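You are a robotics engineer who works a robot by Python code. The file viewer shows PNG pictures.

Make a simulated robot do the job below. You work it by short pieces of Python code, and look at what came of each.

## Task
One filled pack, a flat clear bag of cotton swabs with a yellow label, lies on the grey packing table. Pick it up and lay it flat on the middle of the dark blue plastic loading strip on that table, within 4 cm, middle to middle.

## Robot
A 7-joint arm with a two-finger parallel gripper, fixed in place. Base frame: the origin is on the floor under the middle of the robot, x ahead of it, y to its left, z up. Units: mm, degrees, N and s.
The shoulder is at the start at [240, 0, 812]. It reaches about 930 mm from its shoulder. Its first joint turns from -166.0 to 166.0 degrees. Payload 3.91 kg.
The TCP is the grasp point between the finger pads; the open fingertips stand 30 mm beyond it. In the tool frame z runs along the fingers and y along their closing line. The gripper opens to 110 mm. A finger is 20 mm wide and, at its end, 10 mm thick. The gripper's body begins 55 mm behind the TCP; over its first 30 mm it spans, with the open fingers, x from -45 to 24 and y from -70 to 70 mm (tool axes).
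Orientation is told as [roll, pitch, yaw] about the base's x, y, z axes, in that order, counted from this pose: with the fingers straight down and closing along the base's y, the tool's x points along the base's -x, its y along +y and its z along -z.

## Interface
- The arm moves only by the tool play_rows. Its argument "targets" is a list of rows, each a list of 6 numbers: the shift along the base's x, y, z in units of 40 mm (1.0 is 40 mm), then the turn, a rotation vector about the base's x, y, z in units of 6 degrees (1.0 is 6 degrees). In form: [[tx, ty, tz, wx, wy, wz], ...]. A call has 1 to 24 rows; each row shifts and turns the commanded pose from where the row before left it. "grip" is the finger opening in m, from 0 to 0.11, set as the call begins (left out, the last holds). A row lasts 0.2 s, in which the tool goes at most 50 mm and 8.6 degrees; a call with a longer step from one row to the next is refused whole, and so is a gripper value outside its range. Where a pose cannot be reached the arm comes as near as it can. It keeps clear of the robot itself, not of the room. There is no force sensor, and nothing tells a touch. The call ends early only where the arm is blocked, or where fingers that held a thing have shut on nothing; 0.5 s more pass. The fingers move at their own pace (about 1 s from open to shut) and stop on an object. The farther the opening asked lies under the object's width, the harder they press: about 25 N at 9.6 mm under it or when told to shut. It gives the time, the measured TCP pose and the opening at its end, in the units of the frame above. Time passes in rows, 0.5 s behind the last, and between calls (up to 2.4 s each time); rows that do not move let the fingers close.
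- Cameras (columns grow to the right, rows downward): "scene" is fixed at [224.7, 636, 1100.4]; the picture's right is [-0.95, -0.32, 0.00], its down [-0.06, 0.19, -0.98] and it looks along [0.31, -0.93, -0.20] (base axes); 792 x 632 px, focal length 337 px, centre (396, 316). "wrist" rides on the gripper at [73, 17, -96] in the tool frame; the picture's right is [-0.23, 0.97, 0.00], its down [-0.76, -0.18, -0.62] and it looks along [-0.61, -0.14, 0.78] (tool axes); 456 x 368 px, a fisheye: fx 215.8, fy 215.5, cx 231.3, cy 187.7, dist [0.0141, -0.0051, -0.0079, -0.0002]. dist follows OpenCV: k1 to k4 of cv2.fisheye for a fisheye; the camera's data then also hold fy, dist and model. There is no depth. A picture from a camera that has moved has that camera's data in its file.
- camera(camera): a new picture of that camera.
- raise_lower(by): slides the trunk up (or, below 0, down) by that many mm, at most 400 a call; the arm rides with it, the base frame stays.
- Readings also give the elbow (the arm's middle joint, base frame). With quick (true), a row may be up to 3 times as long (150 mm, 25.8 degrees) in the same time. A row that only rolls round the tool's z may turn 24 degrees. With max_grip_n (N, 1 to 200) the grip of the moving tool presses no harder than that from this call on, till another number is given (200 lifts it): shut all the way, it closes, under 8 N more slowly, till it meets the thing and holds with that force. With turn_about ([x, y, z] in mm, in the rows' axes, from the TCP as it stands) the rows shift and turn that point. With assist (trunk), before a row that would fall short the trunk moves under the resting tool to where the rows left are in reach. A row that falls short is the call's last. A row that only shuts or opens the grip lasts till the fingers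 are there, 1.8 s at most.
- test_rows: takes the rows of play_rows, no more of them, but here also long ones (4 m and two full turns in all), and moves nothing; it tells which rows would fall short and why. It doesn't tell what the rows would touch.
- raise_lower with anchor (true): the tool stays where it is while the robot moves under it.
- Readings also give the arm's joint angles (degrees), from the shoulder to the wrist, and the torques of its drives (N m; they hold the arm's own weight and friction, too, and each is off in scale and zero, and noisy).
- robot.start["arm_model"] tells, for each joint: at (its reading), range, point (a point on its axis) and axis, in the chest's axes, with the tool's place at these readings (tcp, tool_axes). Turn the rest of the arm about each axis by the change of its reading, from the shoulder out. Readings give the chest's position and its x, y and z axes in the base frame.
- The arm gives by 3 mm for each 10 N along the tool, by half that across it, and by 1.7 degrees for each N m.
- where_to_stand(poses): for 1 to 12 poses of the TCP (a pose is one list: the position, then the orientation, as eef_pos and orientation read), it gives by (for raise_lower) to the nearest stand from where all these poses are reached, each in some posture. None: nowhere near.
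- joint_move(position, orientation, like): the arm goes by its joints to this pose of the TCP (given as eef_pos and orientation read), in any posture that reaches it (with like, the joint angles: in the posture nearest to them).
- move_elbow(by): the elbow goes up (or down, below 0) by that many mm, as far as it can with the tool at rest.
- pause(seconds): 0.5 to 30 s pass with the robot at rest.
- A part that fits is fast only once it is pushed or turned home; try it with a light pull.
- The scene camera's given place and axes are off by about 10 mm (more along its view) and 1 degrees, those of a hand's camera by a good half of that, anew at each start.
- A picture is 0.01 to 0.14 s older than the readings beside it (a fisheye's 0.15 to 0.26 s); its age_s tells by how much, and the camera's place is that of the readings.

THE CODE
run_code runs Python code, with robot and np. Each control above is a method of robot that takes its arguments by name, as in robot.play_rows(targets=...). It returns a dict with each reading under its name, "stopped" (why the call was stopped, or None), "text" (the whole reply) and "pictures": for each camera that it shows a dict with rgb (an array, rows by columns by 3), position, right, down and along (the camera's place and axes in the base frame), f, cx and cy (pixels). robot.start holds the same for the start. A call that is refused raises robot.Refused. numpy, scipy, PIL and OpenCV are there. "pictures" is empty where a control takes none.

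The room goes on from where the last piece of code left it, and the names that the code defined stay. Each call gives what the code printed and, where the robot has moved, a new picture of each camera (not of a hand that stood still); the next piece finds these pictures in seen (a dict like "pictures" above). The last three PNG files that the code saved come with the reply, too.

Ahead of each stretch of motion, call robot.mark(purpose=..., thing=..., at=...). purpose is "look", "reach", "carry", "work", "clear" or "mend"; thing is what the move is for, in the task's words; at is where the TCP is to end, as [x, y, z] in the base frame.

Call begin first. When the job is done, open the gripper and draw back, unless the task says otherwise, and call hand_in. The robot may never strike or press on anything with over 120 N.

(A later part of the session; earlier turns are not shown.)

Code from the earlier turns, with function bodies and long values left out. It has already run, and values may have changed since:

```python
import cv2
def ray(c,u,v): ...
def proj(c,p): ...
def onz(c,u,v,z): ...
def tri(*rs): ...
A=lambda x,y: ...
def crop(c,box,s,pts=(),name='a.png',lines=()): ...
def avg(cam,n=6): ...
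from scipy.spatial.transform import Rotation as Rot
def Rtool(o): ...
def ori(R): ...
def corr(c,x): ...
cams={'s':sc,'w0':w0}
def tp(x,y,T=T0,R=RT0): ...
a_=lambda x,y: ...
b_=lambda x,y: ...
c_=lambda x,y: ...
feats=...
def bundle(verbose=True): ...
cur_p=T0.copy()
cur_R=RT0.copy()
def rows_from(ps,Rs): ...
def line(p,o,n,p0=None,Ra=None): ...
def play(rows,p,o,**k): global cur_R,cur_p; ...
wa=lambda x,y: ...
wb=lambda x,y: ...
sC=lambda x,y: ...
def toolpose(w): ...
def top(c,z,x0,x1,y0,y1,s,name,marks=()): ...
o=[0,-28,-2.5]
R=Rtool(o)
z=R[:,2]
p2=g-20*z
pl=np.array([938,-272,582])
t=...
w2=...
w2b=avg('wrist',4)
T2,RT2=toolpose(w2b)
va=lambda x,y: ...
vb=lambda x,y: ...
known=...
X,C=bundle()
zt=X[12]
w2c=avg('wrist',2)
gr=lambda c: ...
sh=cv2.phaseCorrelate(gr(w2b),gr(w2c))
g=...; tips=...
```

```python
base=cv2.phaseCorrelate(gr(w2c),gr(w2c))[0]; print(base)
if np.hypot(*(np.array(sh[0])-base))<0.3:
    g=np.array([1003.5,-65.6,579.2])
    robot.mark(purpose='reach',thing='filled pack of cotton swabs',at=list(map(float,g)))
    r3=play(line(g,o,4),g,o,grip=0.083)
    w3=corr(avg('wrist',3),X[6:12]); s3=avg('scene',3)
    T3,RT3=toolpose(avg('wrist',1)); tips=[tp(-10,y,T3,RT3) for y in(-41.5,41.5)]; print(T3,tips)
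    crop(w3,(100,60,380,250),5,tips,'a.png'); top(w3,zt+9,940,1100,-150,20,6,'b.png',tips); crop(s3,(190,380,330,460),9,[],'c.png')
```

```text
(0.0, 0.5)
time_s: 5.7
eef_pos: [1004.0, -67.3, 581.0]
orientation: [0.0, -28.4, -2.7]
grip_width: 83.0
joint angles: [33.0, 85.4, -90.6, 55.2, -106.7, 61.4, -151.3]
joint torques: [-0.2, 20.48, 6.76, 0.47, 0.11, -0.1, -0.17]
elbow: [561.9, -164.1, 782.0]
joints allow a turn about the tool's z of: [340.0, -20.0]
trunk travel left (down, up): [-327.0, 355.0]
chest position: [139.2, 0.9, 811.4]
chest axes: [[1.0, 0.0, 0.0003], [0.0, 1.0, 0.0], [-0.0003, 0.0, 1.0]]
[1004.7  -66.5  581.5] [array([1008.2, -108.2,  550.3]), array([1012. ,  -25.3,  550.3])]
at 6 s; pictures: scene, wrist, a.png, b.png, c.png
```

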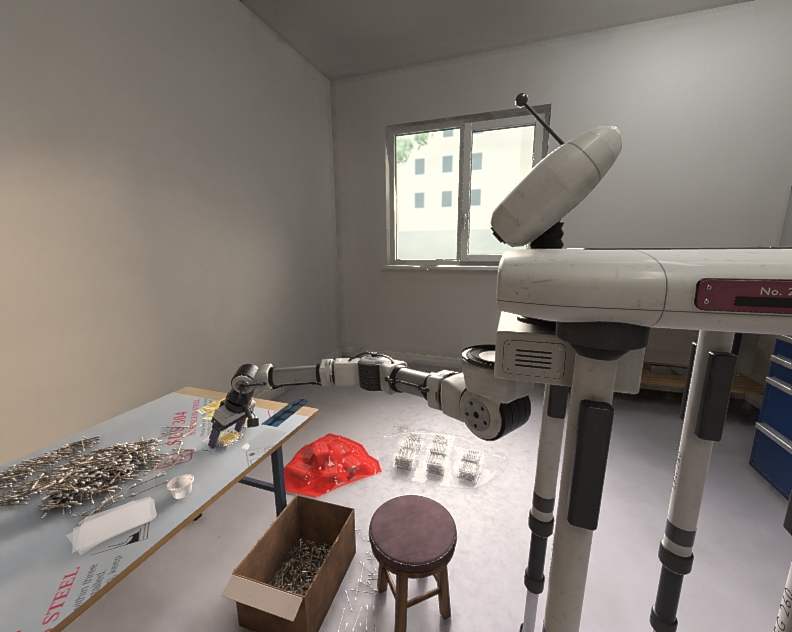

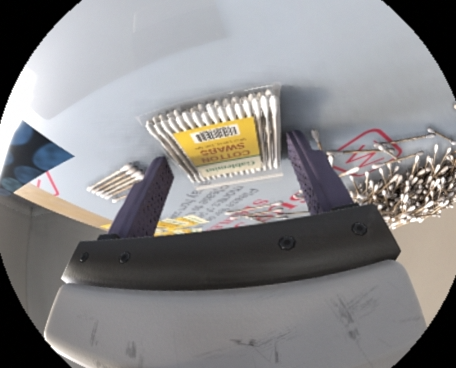

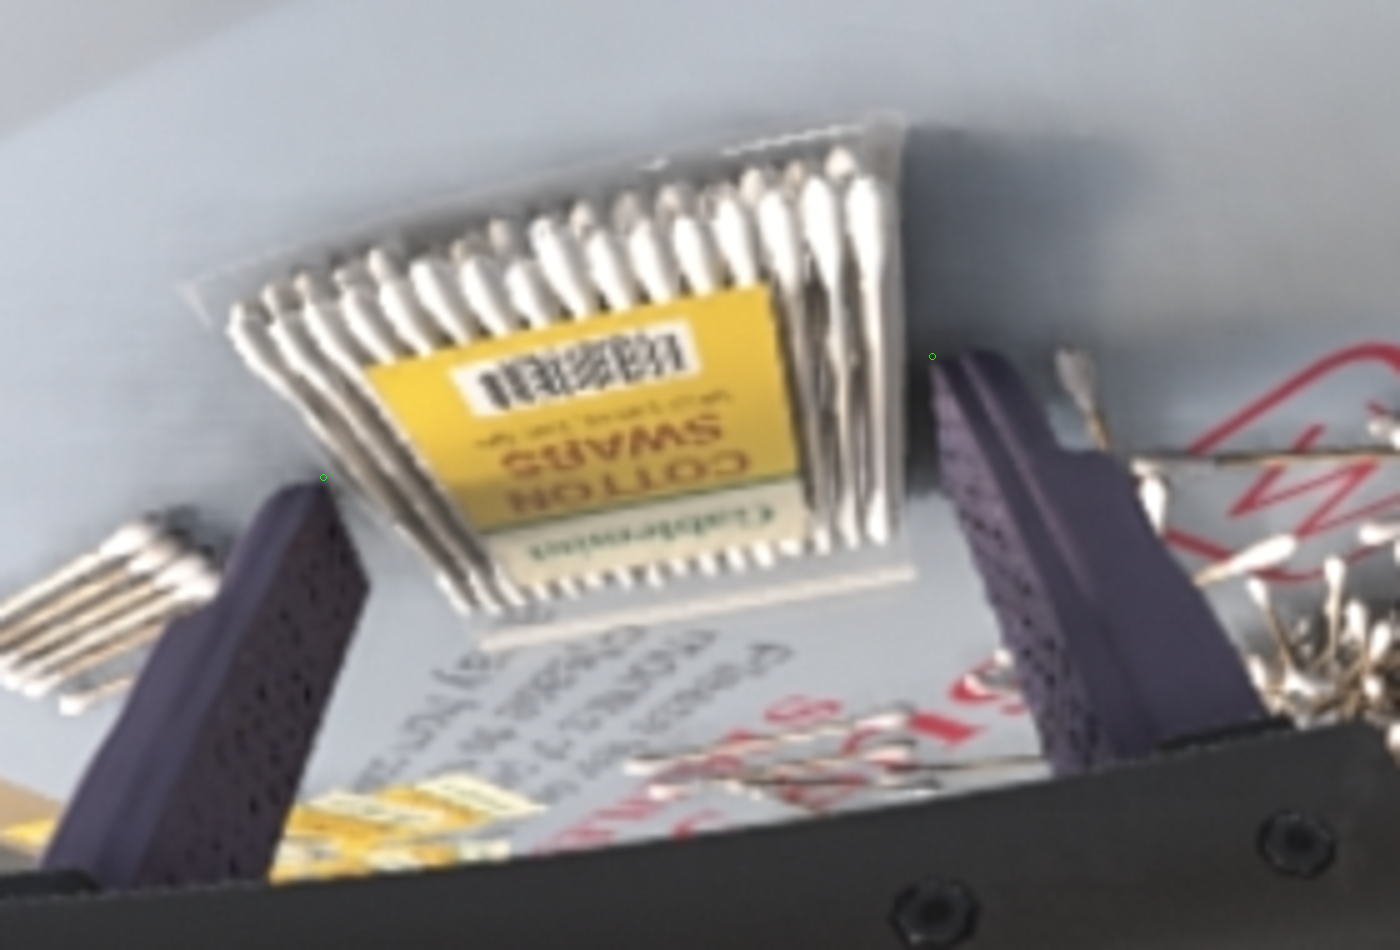

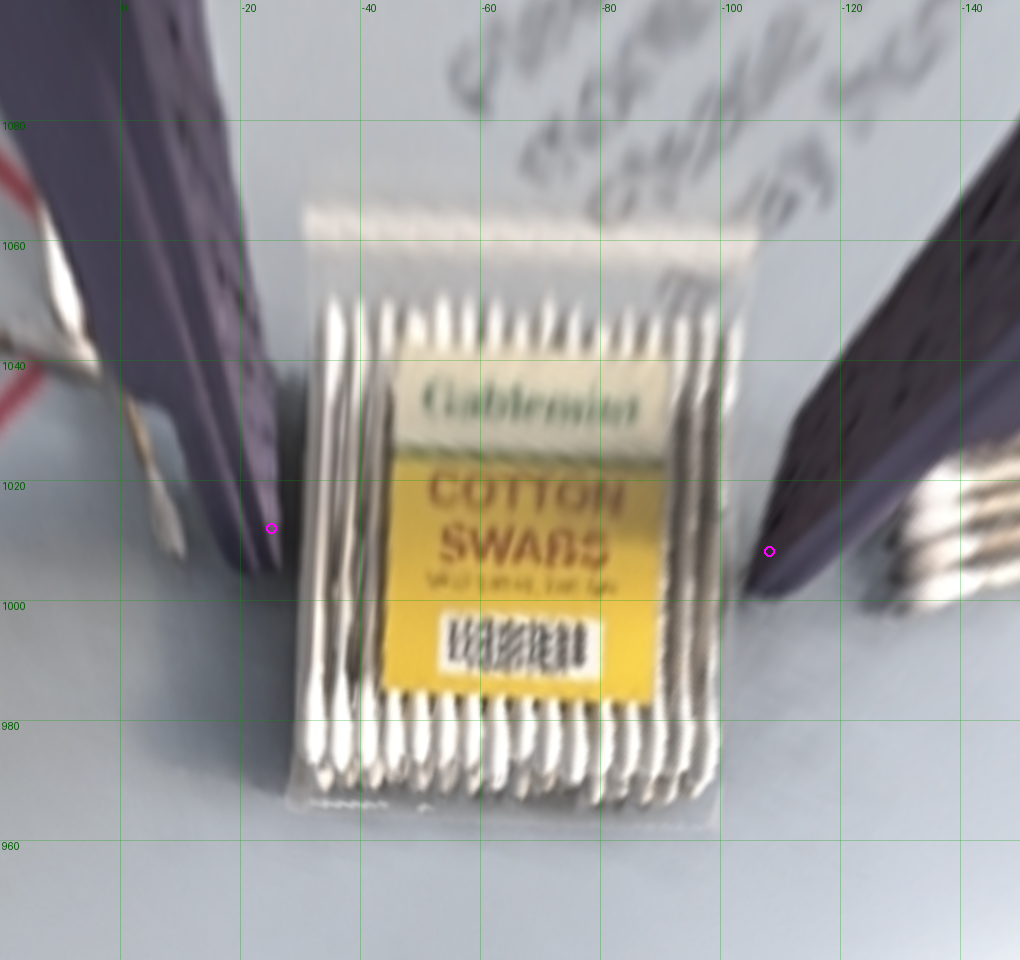

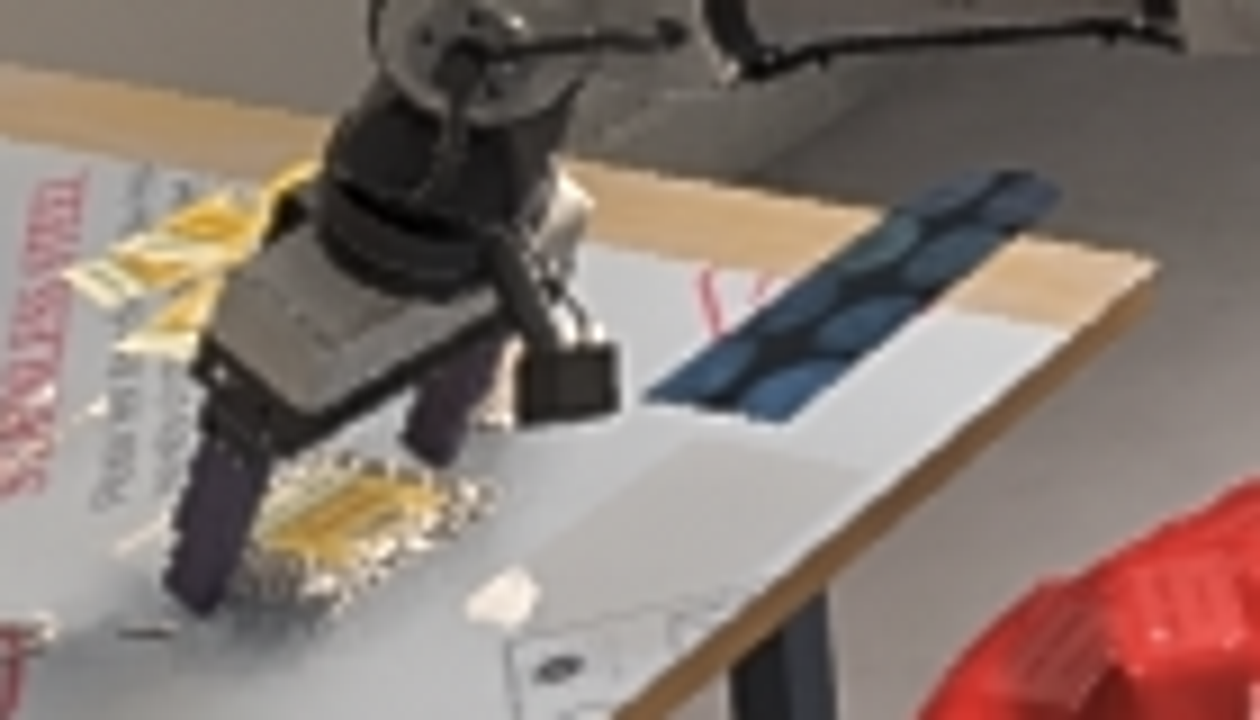

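```python
g2=g+[0,0.5,-1.5]
robot.mark(purpose='reach',thing='filled pack of cotton swabs',at=list(map(float,g2)))
r4=play(line(g2,o,1)+[[0]*6]*3,g2,o,grip=0.0,max_grip_n=15)
w4r=avg('wrist',3); w4=corr(w4r,X[6:12]); T4,RT4=toolpose(w4r); print(T4,ori(RT4))
crop(w4,(100,60,380,250),5,[],'a.png'); top(w4,zt+9,940,1100,-150,20,6,'b.png',[T4])
top(corr(avg('scene',3),X[:6]),zt+1,860,1120,-400,40,3,'c.png')
```

```text
time_s: 7.1
eef_pos: [1002.3, -65.6, 581.7]
orientation: [0.0, -28.3, -2.3]
grip_width: 51.6
joint angles: [33.0, 85.4, -90.5, 55.2, -106.5, 61.6, -151.7]
joint torques: [0.75, 17.96, 5.01, -0.56, -0.03, 0.07, -0.11]
elbow: [561.9, -164.1, 782.0]
joints allow a turn about the tool's z of: [340.0, -20.0]
trunk travel left (down, up): [-327.0, 355.0]
chest position: [139.0, 0.9, 811.3]
chest axes: [[1.0, -0.0001, 0.0006], [0.0001, 1.0, -0.0001], [-0.0006, 0.0001, 1.0]]
[1004.1  -64.3  581.1] [  0.  -28.   -2.3]
at 8 s; pictures: scene, wrist, a.png, b.png, c.png
```

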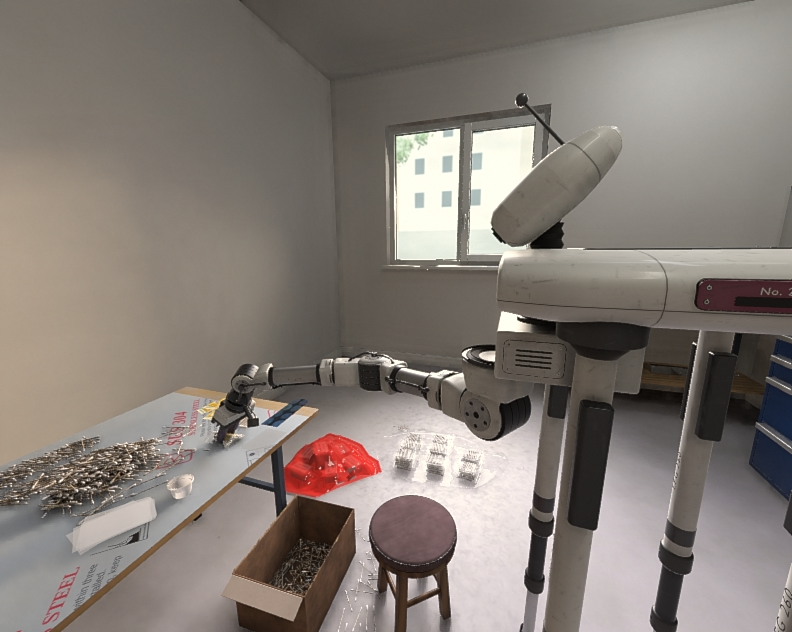

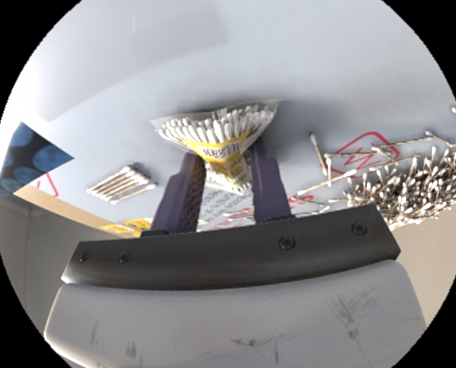

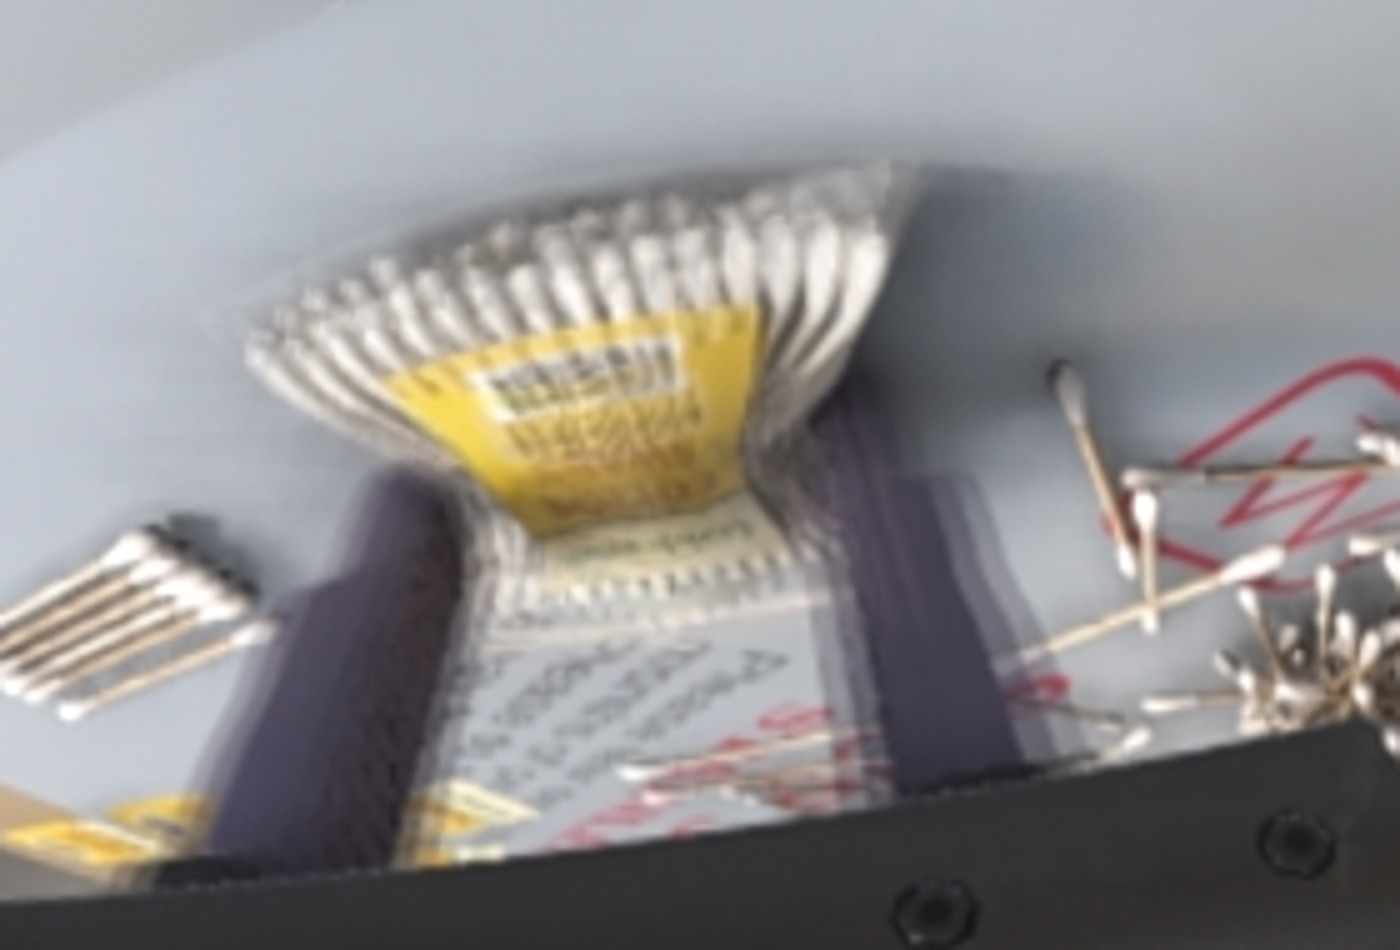

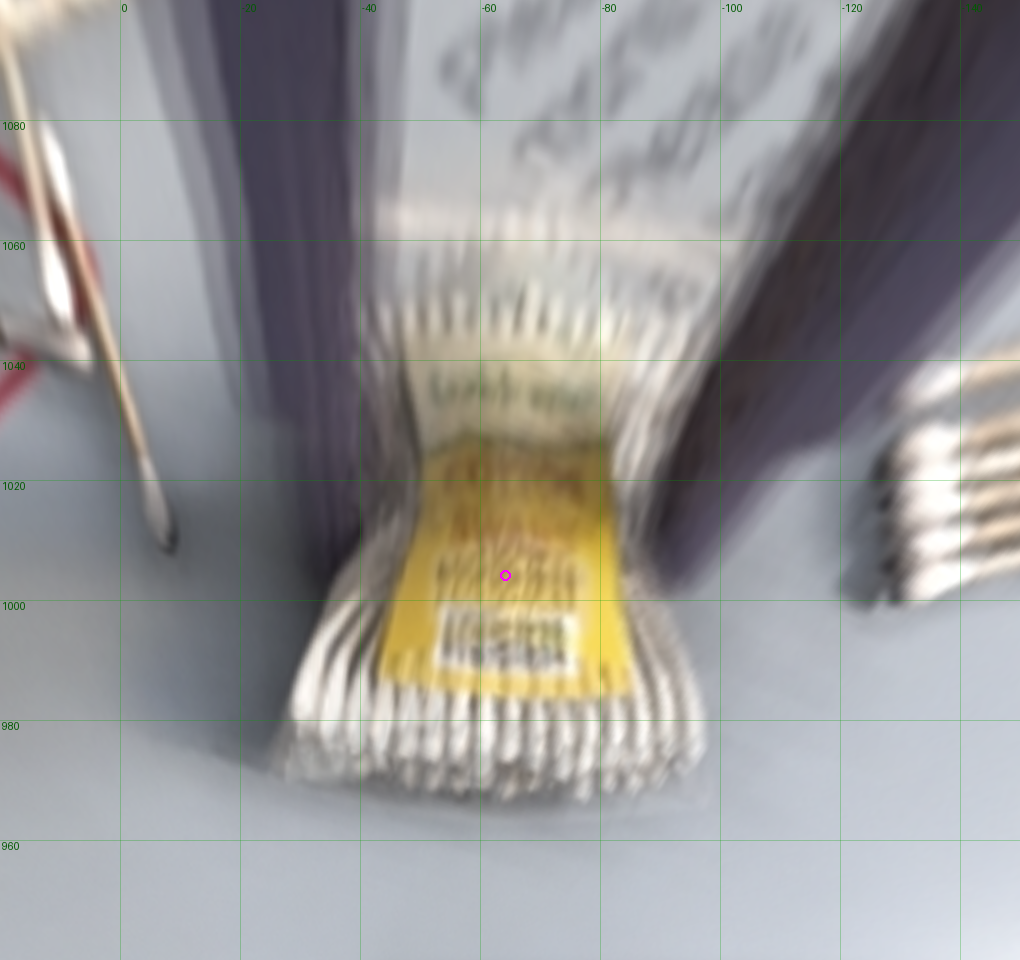

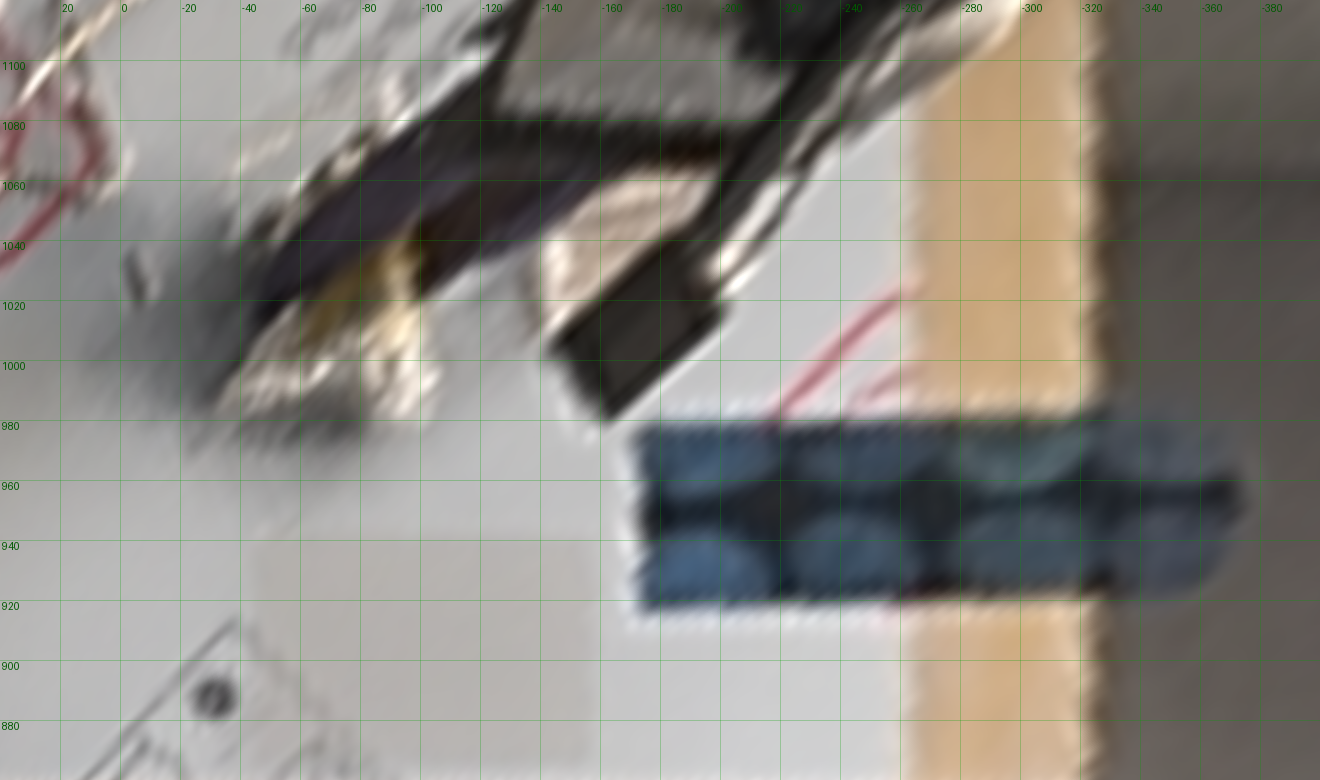

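```python
rc=robot.camera(camera='wrist'); print({k:v for k,v in rc.items() if k!='pictures'})
w5r=avg('wrist',3); w5=corr(w5r,X[6:12]); T5,RT5=toolpose(w5r); print(T5,ori(RT5))
crop(w5,(130,70,310,240),7,[tp(-10,y,T5,RT5) for y in(-20,-15,15,20)],'a.png')
crop(avg('scene',3),(190,400,280,460),14,[],'b.png')
```

```text
{'stopped': None, 'text': 'taken', 'taken': ''}
[1003.6  -66.1  581.7] [ -0.  -27.9  -2.2]
at 8 s; pictures: a.png, b.png
```

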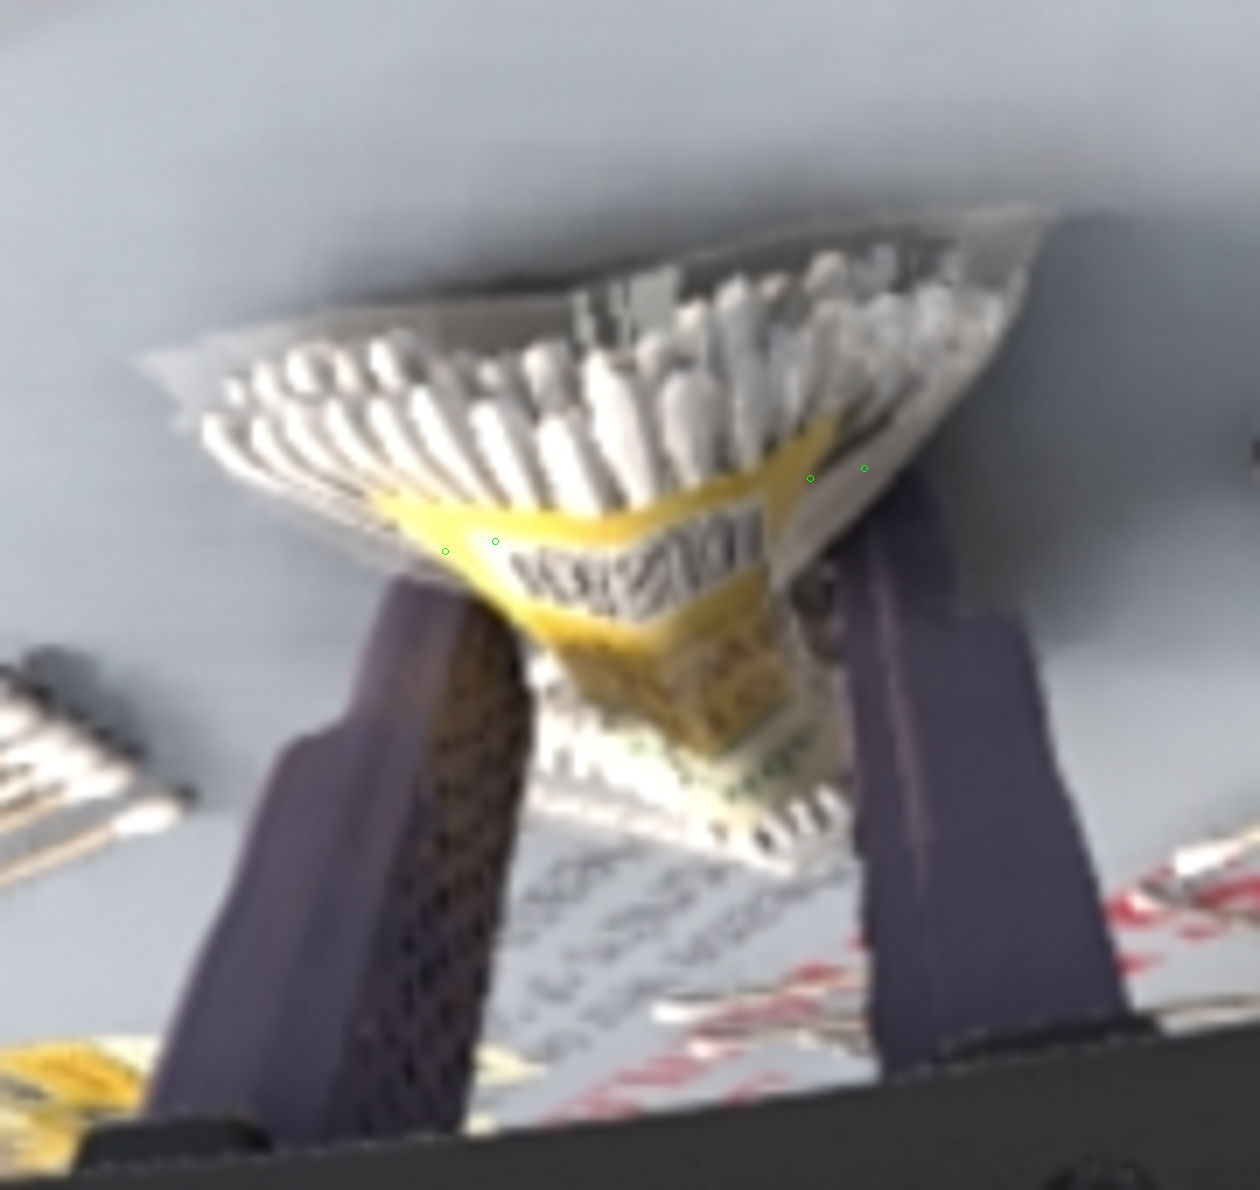

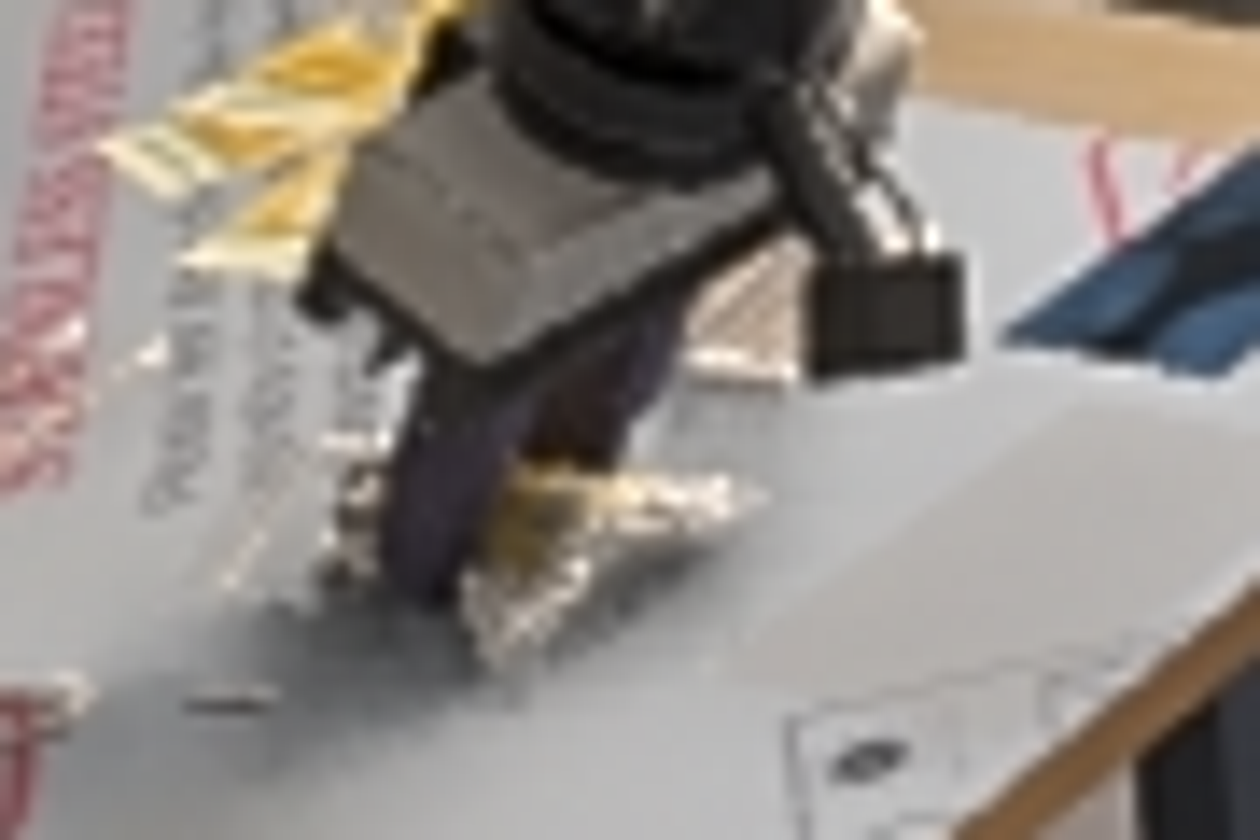

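```python
def bez(ctrl,o,n):
    from math import comb
    P_=np.array([cur_p]+[np.array(c,float) for c in ctrl]); m=len(P_)-1
    u=np.linspace(0,1,400); B=sum(comb(m,i)*(u**i*(1-u)**(m-i))[:,None]*P_[i] for i in range(m+1))
    L=np.r_[0,np.cumsum(np.linalg.norm(np.diff(B,axis=0),axis=1))]; L/=L[-1]
    t=np.linspace(0,1,n+1); s=3*t**2-2*t**3
    ps=np.stack([np.interp(s,L,B[:,k]) for k in range(3)],1)
    rv=Rot.from_matrix(Rtool(o)@cur_R.T).as_rotvec()
    return rows_from(ps,[Rot.from_rotvec(rv*k).as_matrix()@cur_R for k in s])
o2=[0,-28,0.5]; pl=np.array([942,-272,584.]); ab=pl+[0,0,18]
rows=bez([cur_p+[-5,0,85],ab+[0,0,60],ab],o2,14)
t=robot.test_rows(targets=rows+line(pl,o2,3,ab,Rtool(o2))+line(pl+[-55,0,110],o2,5,pl,Rtool(o2)))['text']; print(t)
if t.startswith('every'):
    robot.mark(purpose='carry',thing='filled pack of cotton swabs',at=list(map(float,pl)))
    r6=play(rows,ab,o2)
    w6r=avg('wrist',3); w6=corr(w6r,X[6:12]); T6,RT6=toolpose(w6r); print(T6,ori(RT6))
    crop(w6,(40,40,420,250),3.6,[[952,-274,549]],'a.png')
    s6=corr(avg('scene',3),X[:6]); crop(s6,(220,370,330,450),12,[[952,-274,549]],'b.png')
    top(w6,549,860,1060,-400,-120,4,'c.png',[T6])
```

```text
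would fall short: row 12, 13 (row 12: joint 7 at its end (1 is at the shoulder); short by 15.0 mm and 0.0 degrees; another posture of the arm reaches the last pose; with assist the robot looks for a place from which the rows are in reach)
at 8 s; pictures: scene, wrist
```

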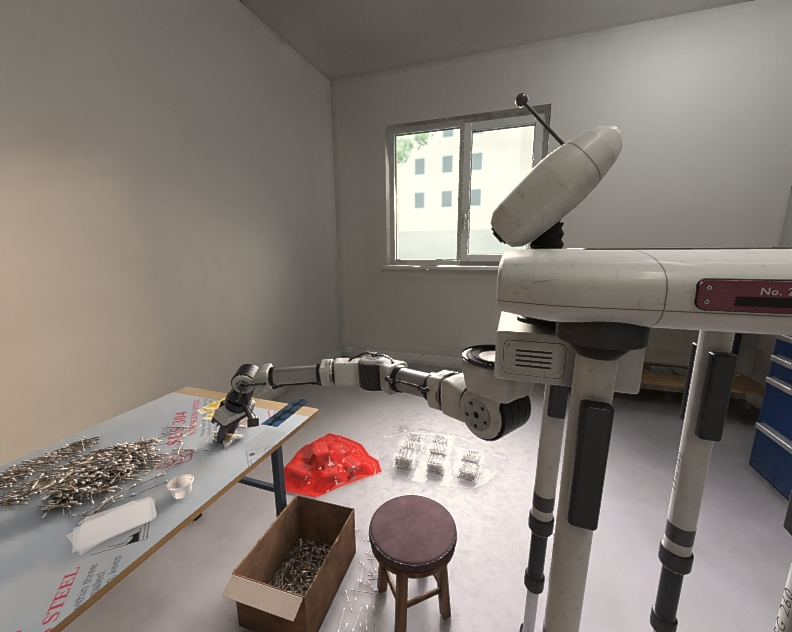

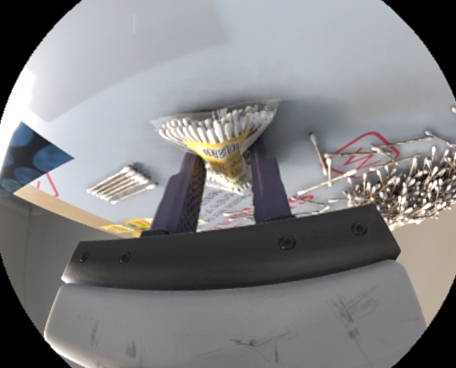

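```python
o2=[0,-28,-4]; pl=np.array([942,-271,584.]); ab=pl+[0,0,18]
rows=bez([cur_p+[-5,0,85],ab+[0,0,55],ab],o2,14)
t=robot.test_rows(targets=rows+line(pl,o2,3,ab,Rtool(o2))+line(pl+[-55,4,110],o2,5,pl,Rtool(o2)))['text']; print(t)
if t.startswith('every'):
    robot.mark(purpose='carry',thing='filled pack of cotton swabs',at=list(map(float,pl)))
    r6=play(rows,ab,o2)
    w6r=avg('wrist',3); w6=corr(w6r,X[6:12]); T6,RT6=toolpose(w6r); print(T6,ori(RT6))
    crop(w6,(40,40,420,250),3.6,[[952,-274,549]],'a.png')
    s6=corr(avg('scene',3),X[:6]); crop(s6,(220,370,330,450),12,[[952,-274,549]],'b.png')
    top(w6,549,860,1060,-400,-120,4,'c.png',[T6])
```

```text
every row is in reach
time_s: 11.5
eef_pos: [942.4, -272.6, 601.0]
orientation: [0.0, -28.2, -4.1]
grip_width: 4.2
joint angles: [53.1, 85.1, -86.7, 58.9, -101.0, 62.5, -169.1]
joint torques: [-0.01, 21.67, 7.48, 0.87, -0.18, -0.69, -0.12]
elbow: [484.1, -267.8, 780.7]
joints allow a turn about the tool's z of: [350.0, 0.0]
trunk travel left (down, up): [-327.0, 355.0]
chest position: [141.5, -0.4, 812.0]
chest axes: [[1.0, 0.0, 0.0], [0.0, 1.0, 0.0], [0.0, 0.0, 1.0]]
[ 943.  -271.8  601.8] [  0.1 -27.9  -4. ]
at 12 s; pictures: scene, wrist, a.png, b.png, c.png
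```

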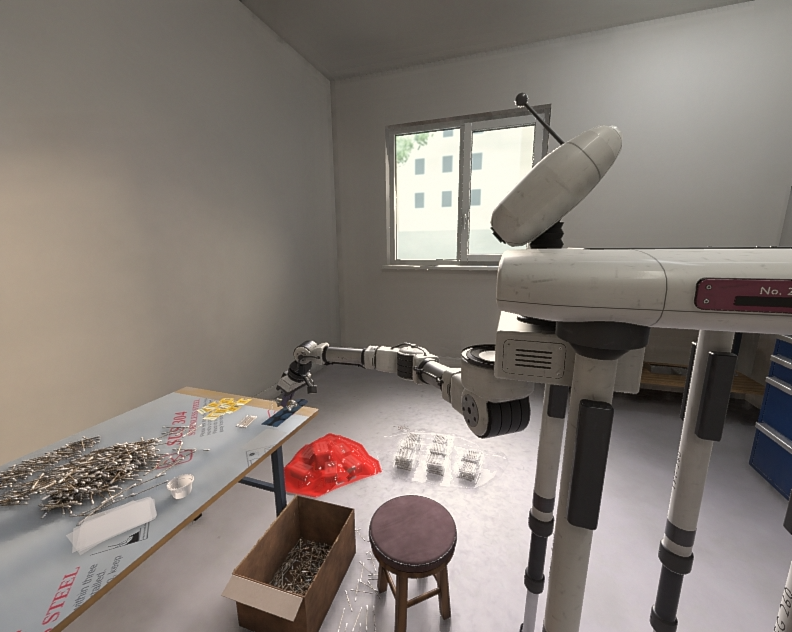

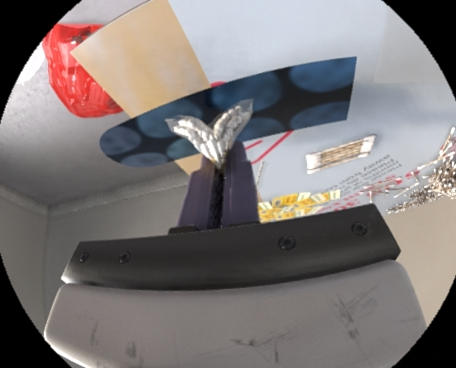

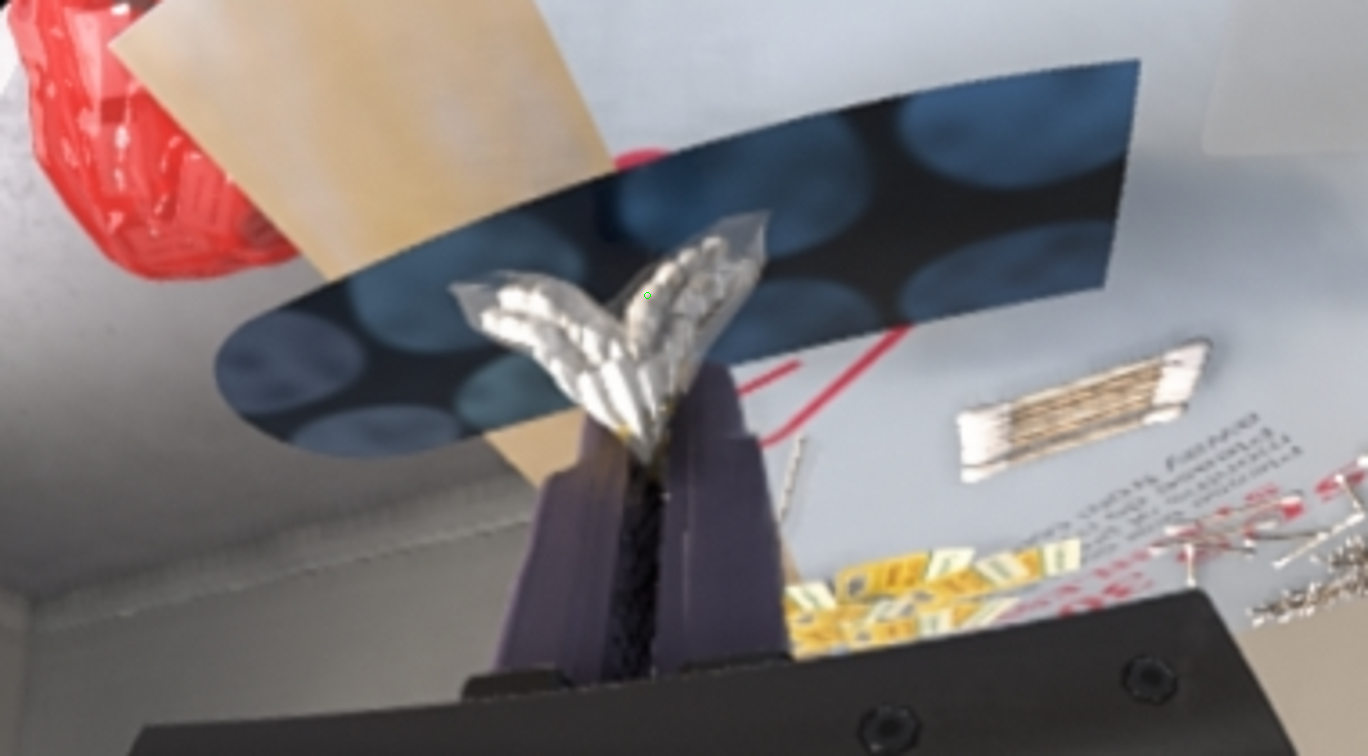

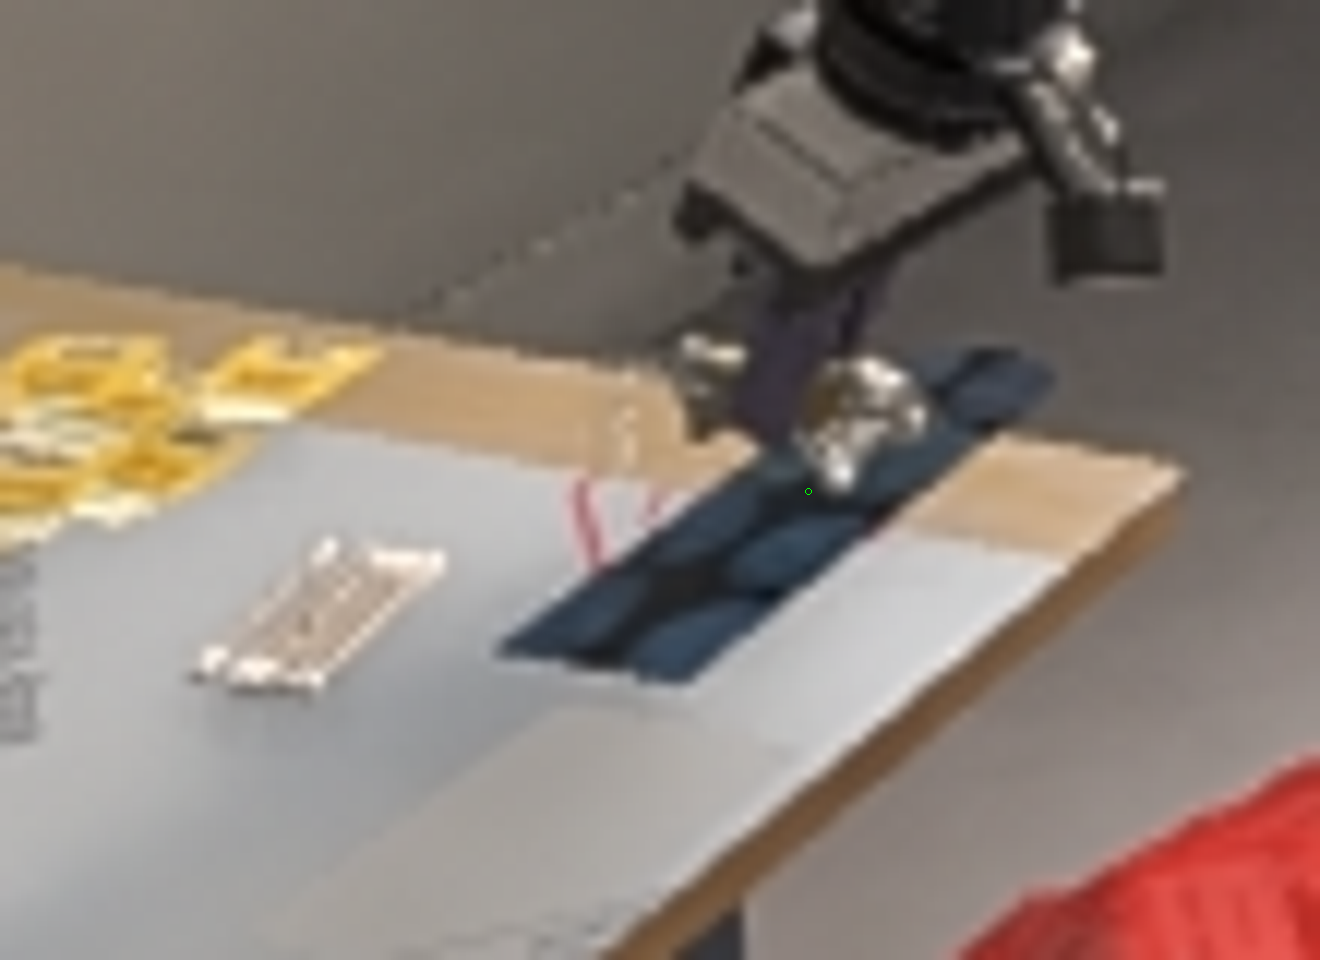

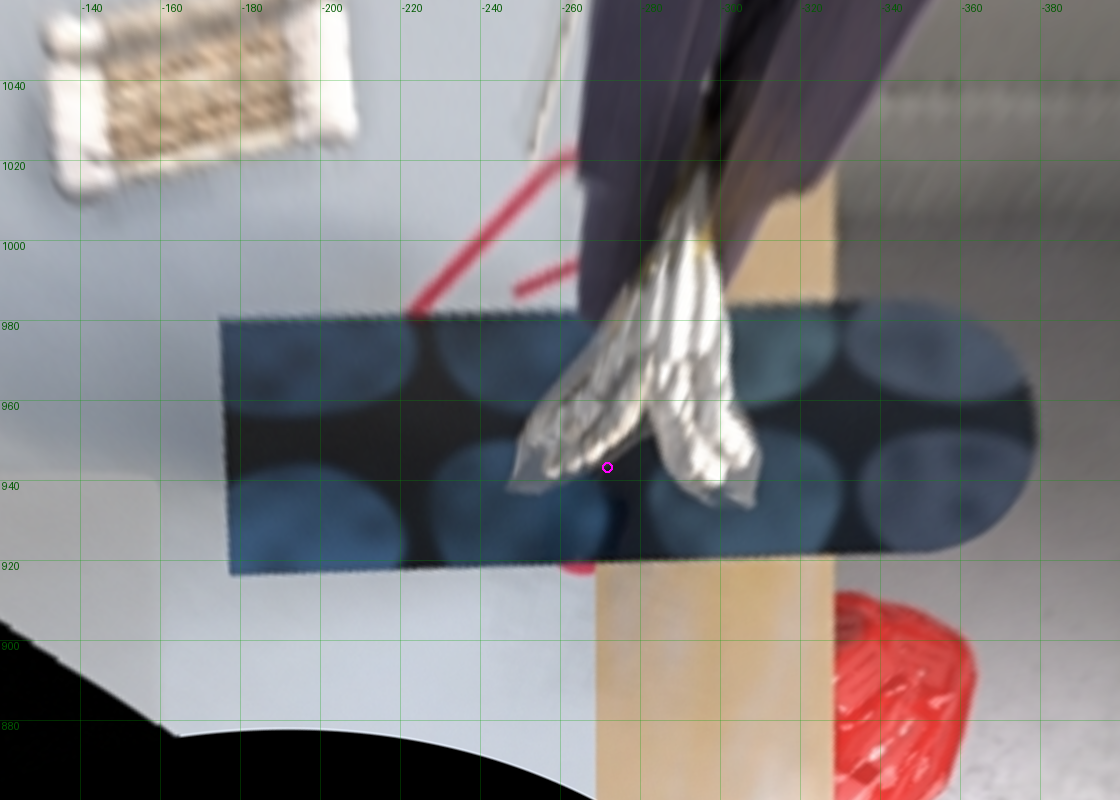

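```python
pl=np.array([941,-273,584.5])
robot.mark(purpose='carry',thing='filled pack of cotton swabs',at=list(map(float,pl)))
r7=play(line(pl,o2,4),pl,o2)
crop(avg('wrist',1),(40,40,420,250),3.6,[],'c.png')
if r7['stopped'] is None:
    robot.mark(purpose='clear',thing='filled pack of cotton swabs',at=list(map(float,pl)))
    r8=play([[0]*6]*5,pl,o2,grip=0.088)
    w8r=avg('wrist',1); w8=corr(w8r,X[6:12]); T8,RT8=toolpose(w8r); print(T8,ori(RT8))
    crop(w8,(40,40,420,250),3.6,[[951,-277,549]],'a.png')
    s8=corr(avg('scene',2),X[:6]); crop(s8,(220,370,330,450),12,[[951,-277,549]],'b.png')
```

```text
time_s: 13.0
eef_pos: [940.6, -274.3, 584.1]
orientation: [0.0, -28.2, -4.1]
grip_width: 4.2
joint angles: [53.3, 83.8, -87.5, 58.6, -101.6, 61.1, -169.3]
joint torques: [-0.11, 21.76, 7.57, 1.15, -0.21, -0.5, -0.07]
elbow: [479.7, -265.2, 772.6]
joints allow a turn about the tool's z of: [350.0, 0.0]
trunk travel left (down, up): [-327.0, 355.0]
chest position: [141.5, -0.4, 812.0]
chest axes: [[1.0, 0.0, 0.0], [0.0, 1.0, 0.0], [0.0, 0.0, 1.0]]
time_s: 15.1
eef_pos: [940.5, -274.1, 584.3]
orientation: [0.0, -28.2, -4.0]
grip_width: 87.8
joint angles: [53.3, 83.8, -87.5, 58.7, -101.6, 61.1, -169.3]
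joint torques: [0.26, 21.96, 7.26, 0.54, -0.08, -0.61, -0.18]
elbow: [479.7, -265.2, 772.6]
joints allow a turn about the tool's z of: [350.0, 0.0]
trunk travel left (down, up): [-327.0, 355.0]
chest position: [141.5, -0.4, 812.0]
chest axes: [[1.0, 0.0, 0.0], [0.0, 1.0, 0.0], [0.0, 0.0, 1.0]]
[ 941.7 -272.5  584.6] [  0.2 -28.1  -4.1]
at 15 s; pictures: scene, wrist, c.png, a.png, b.png
```

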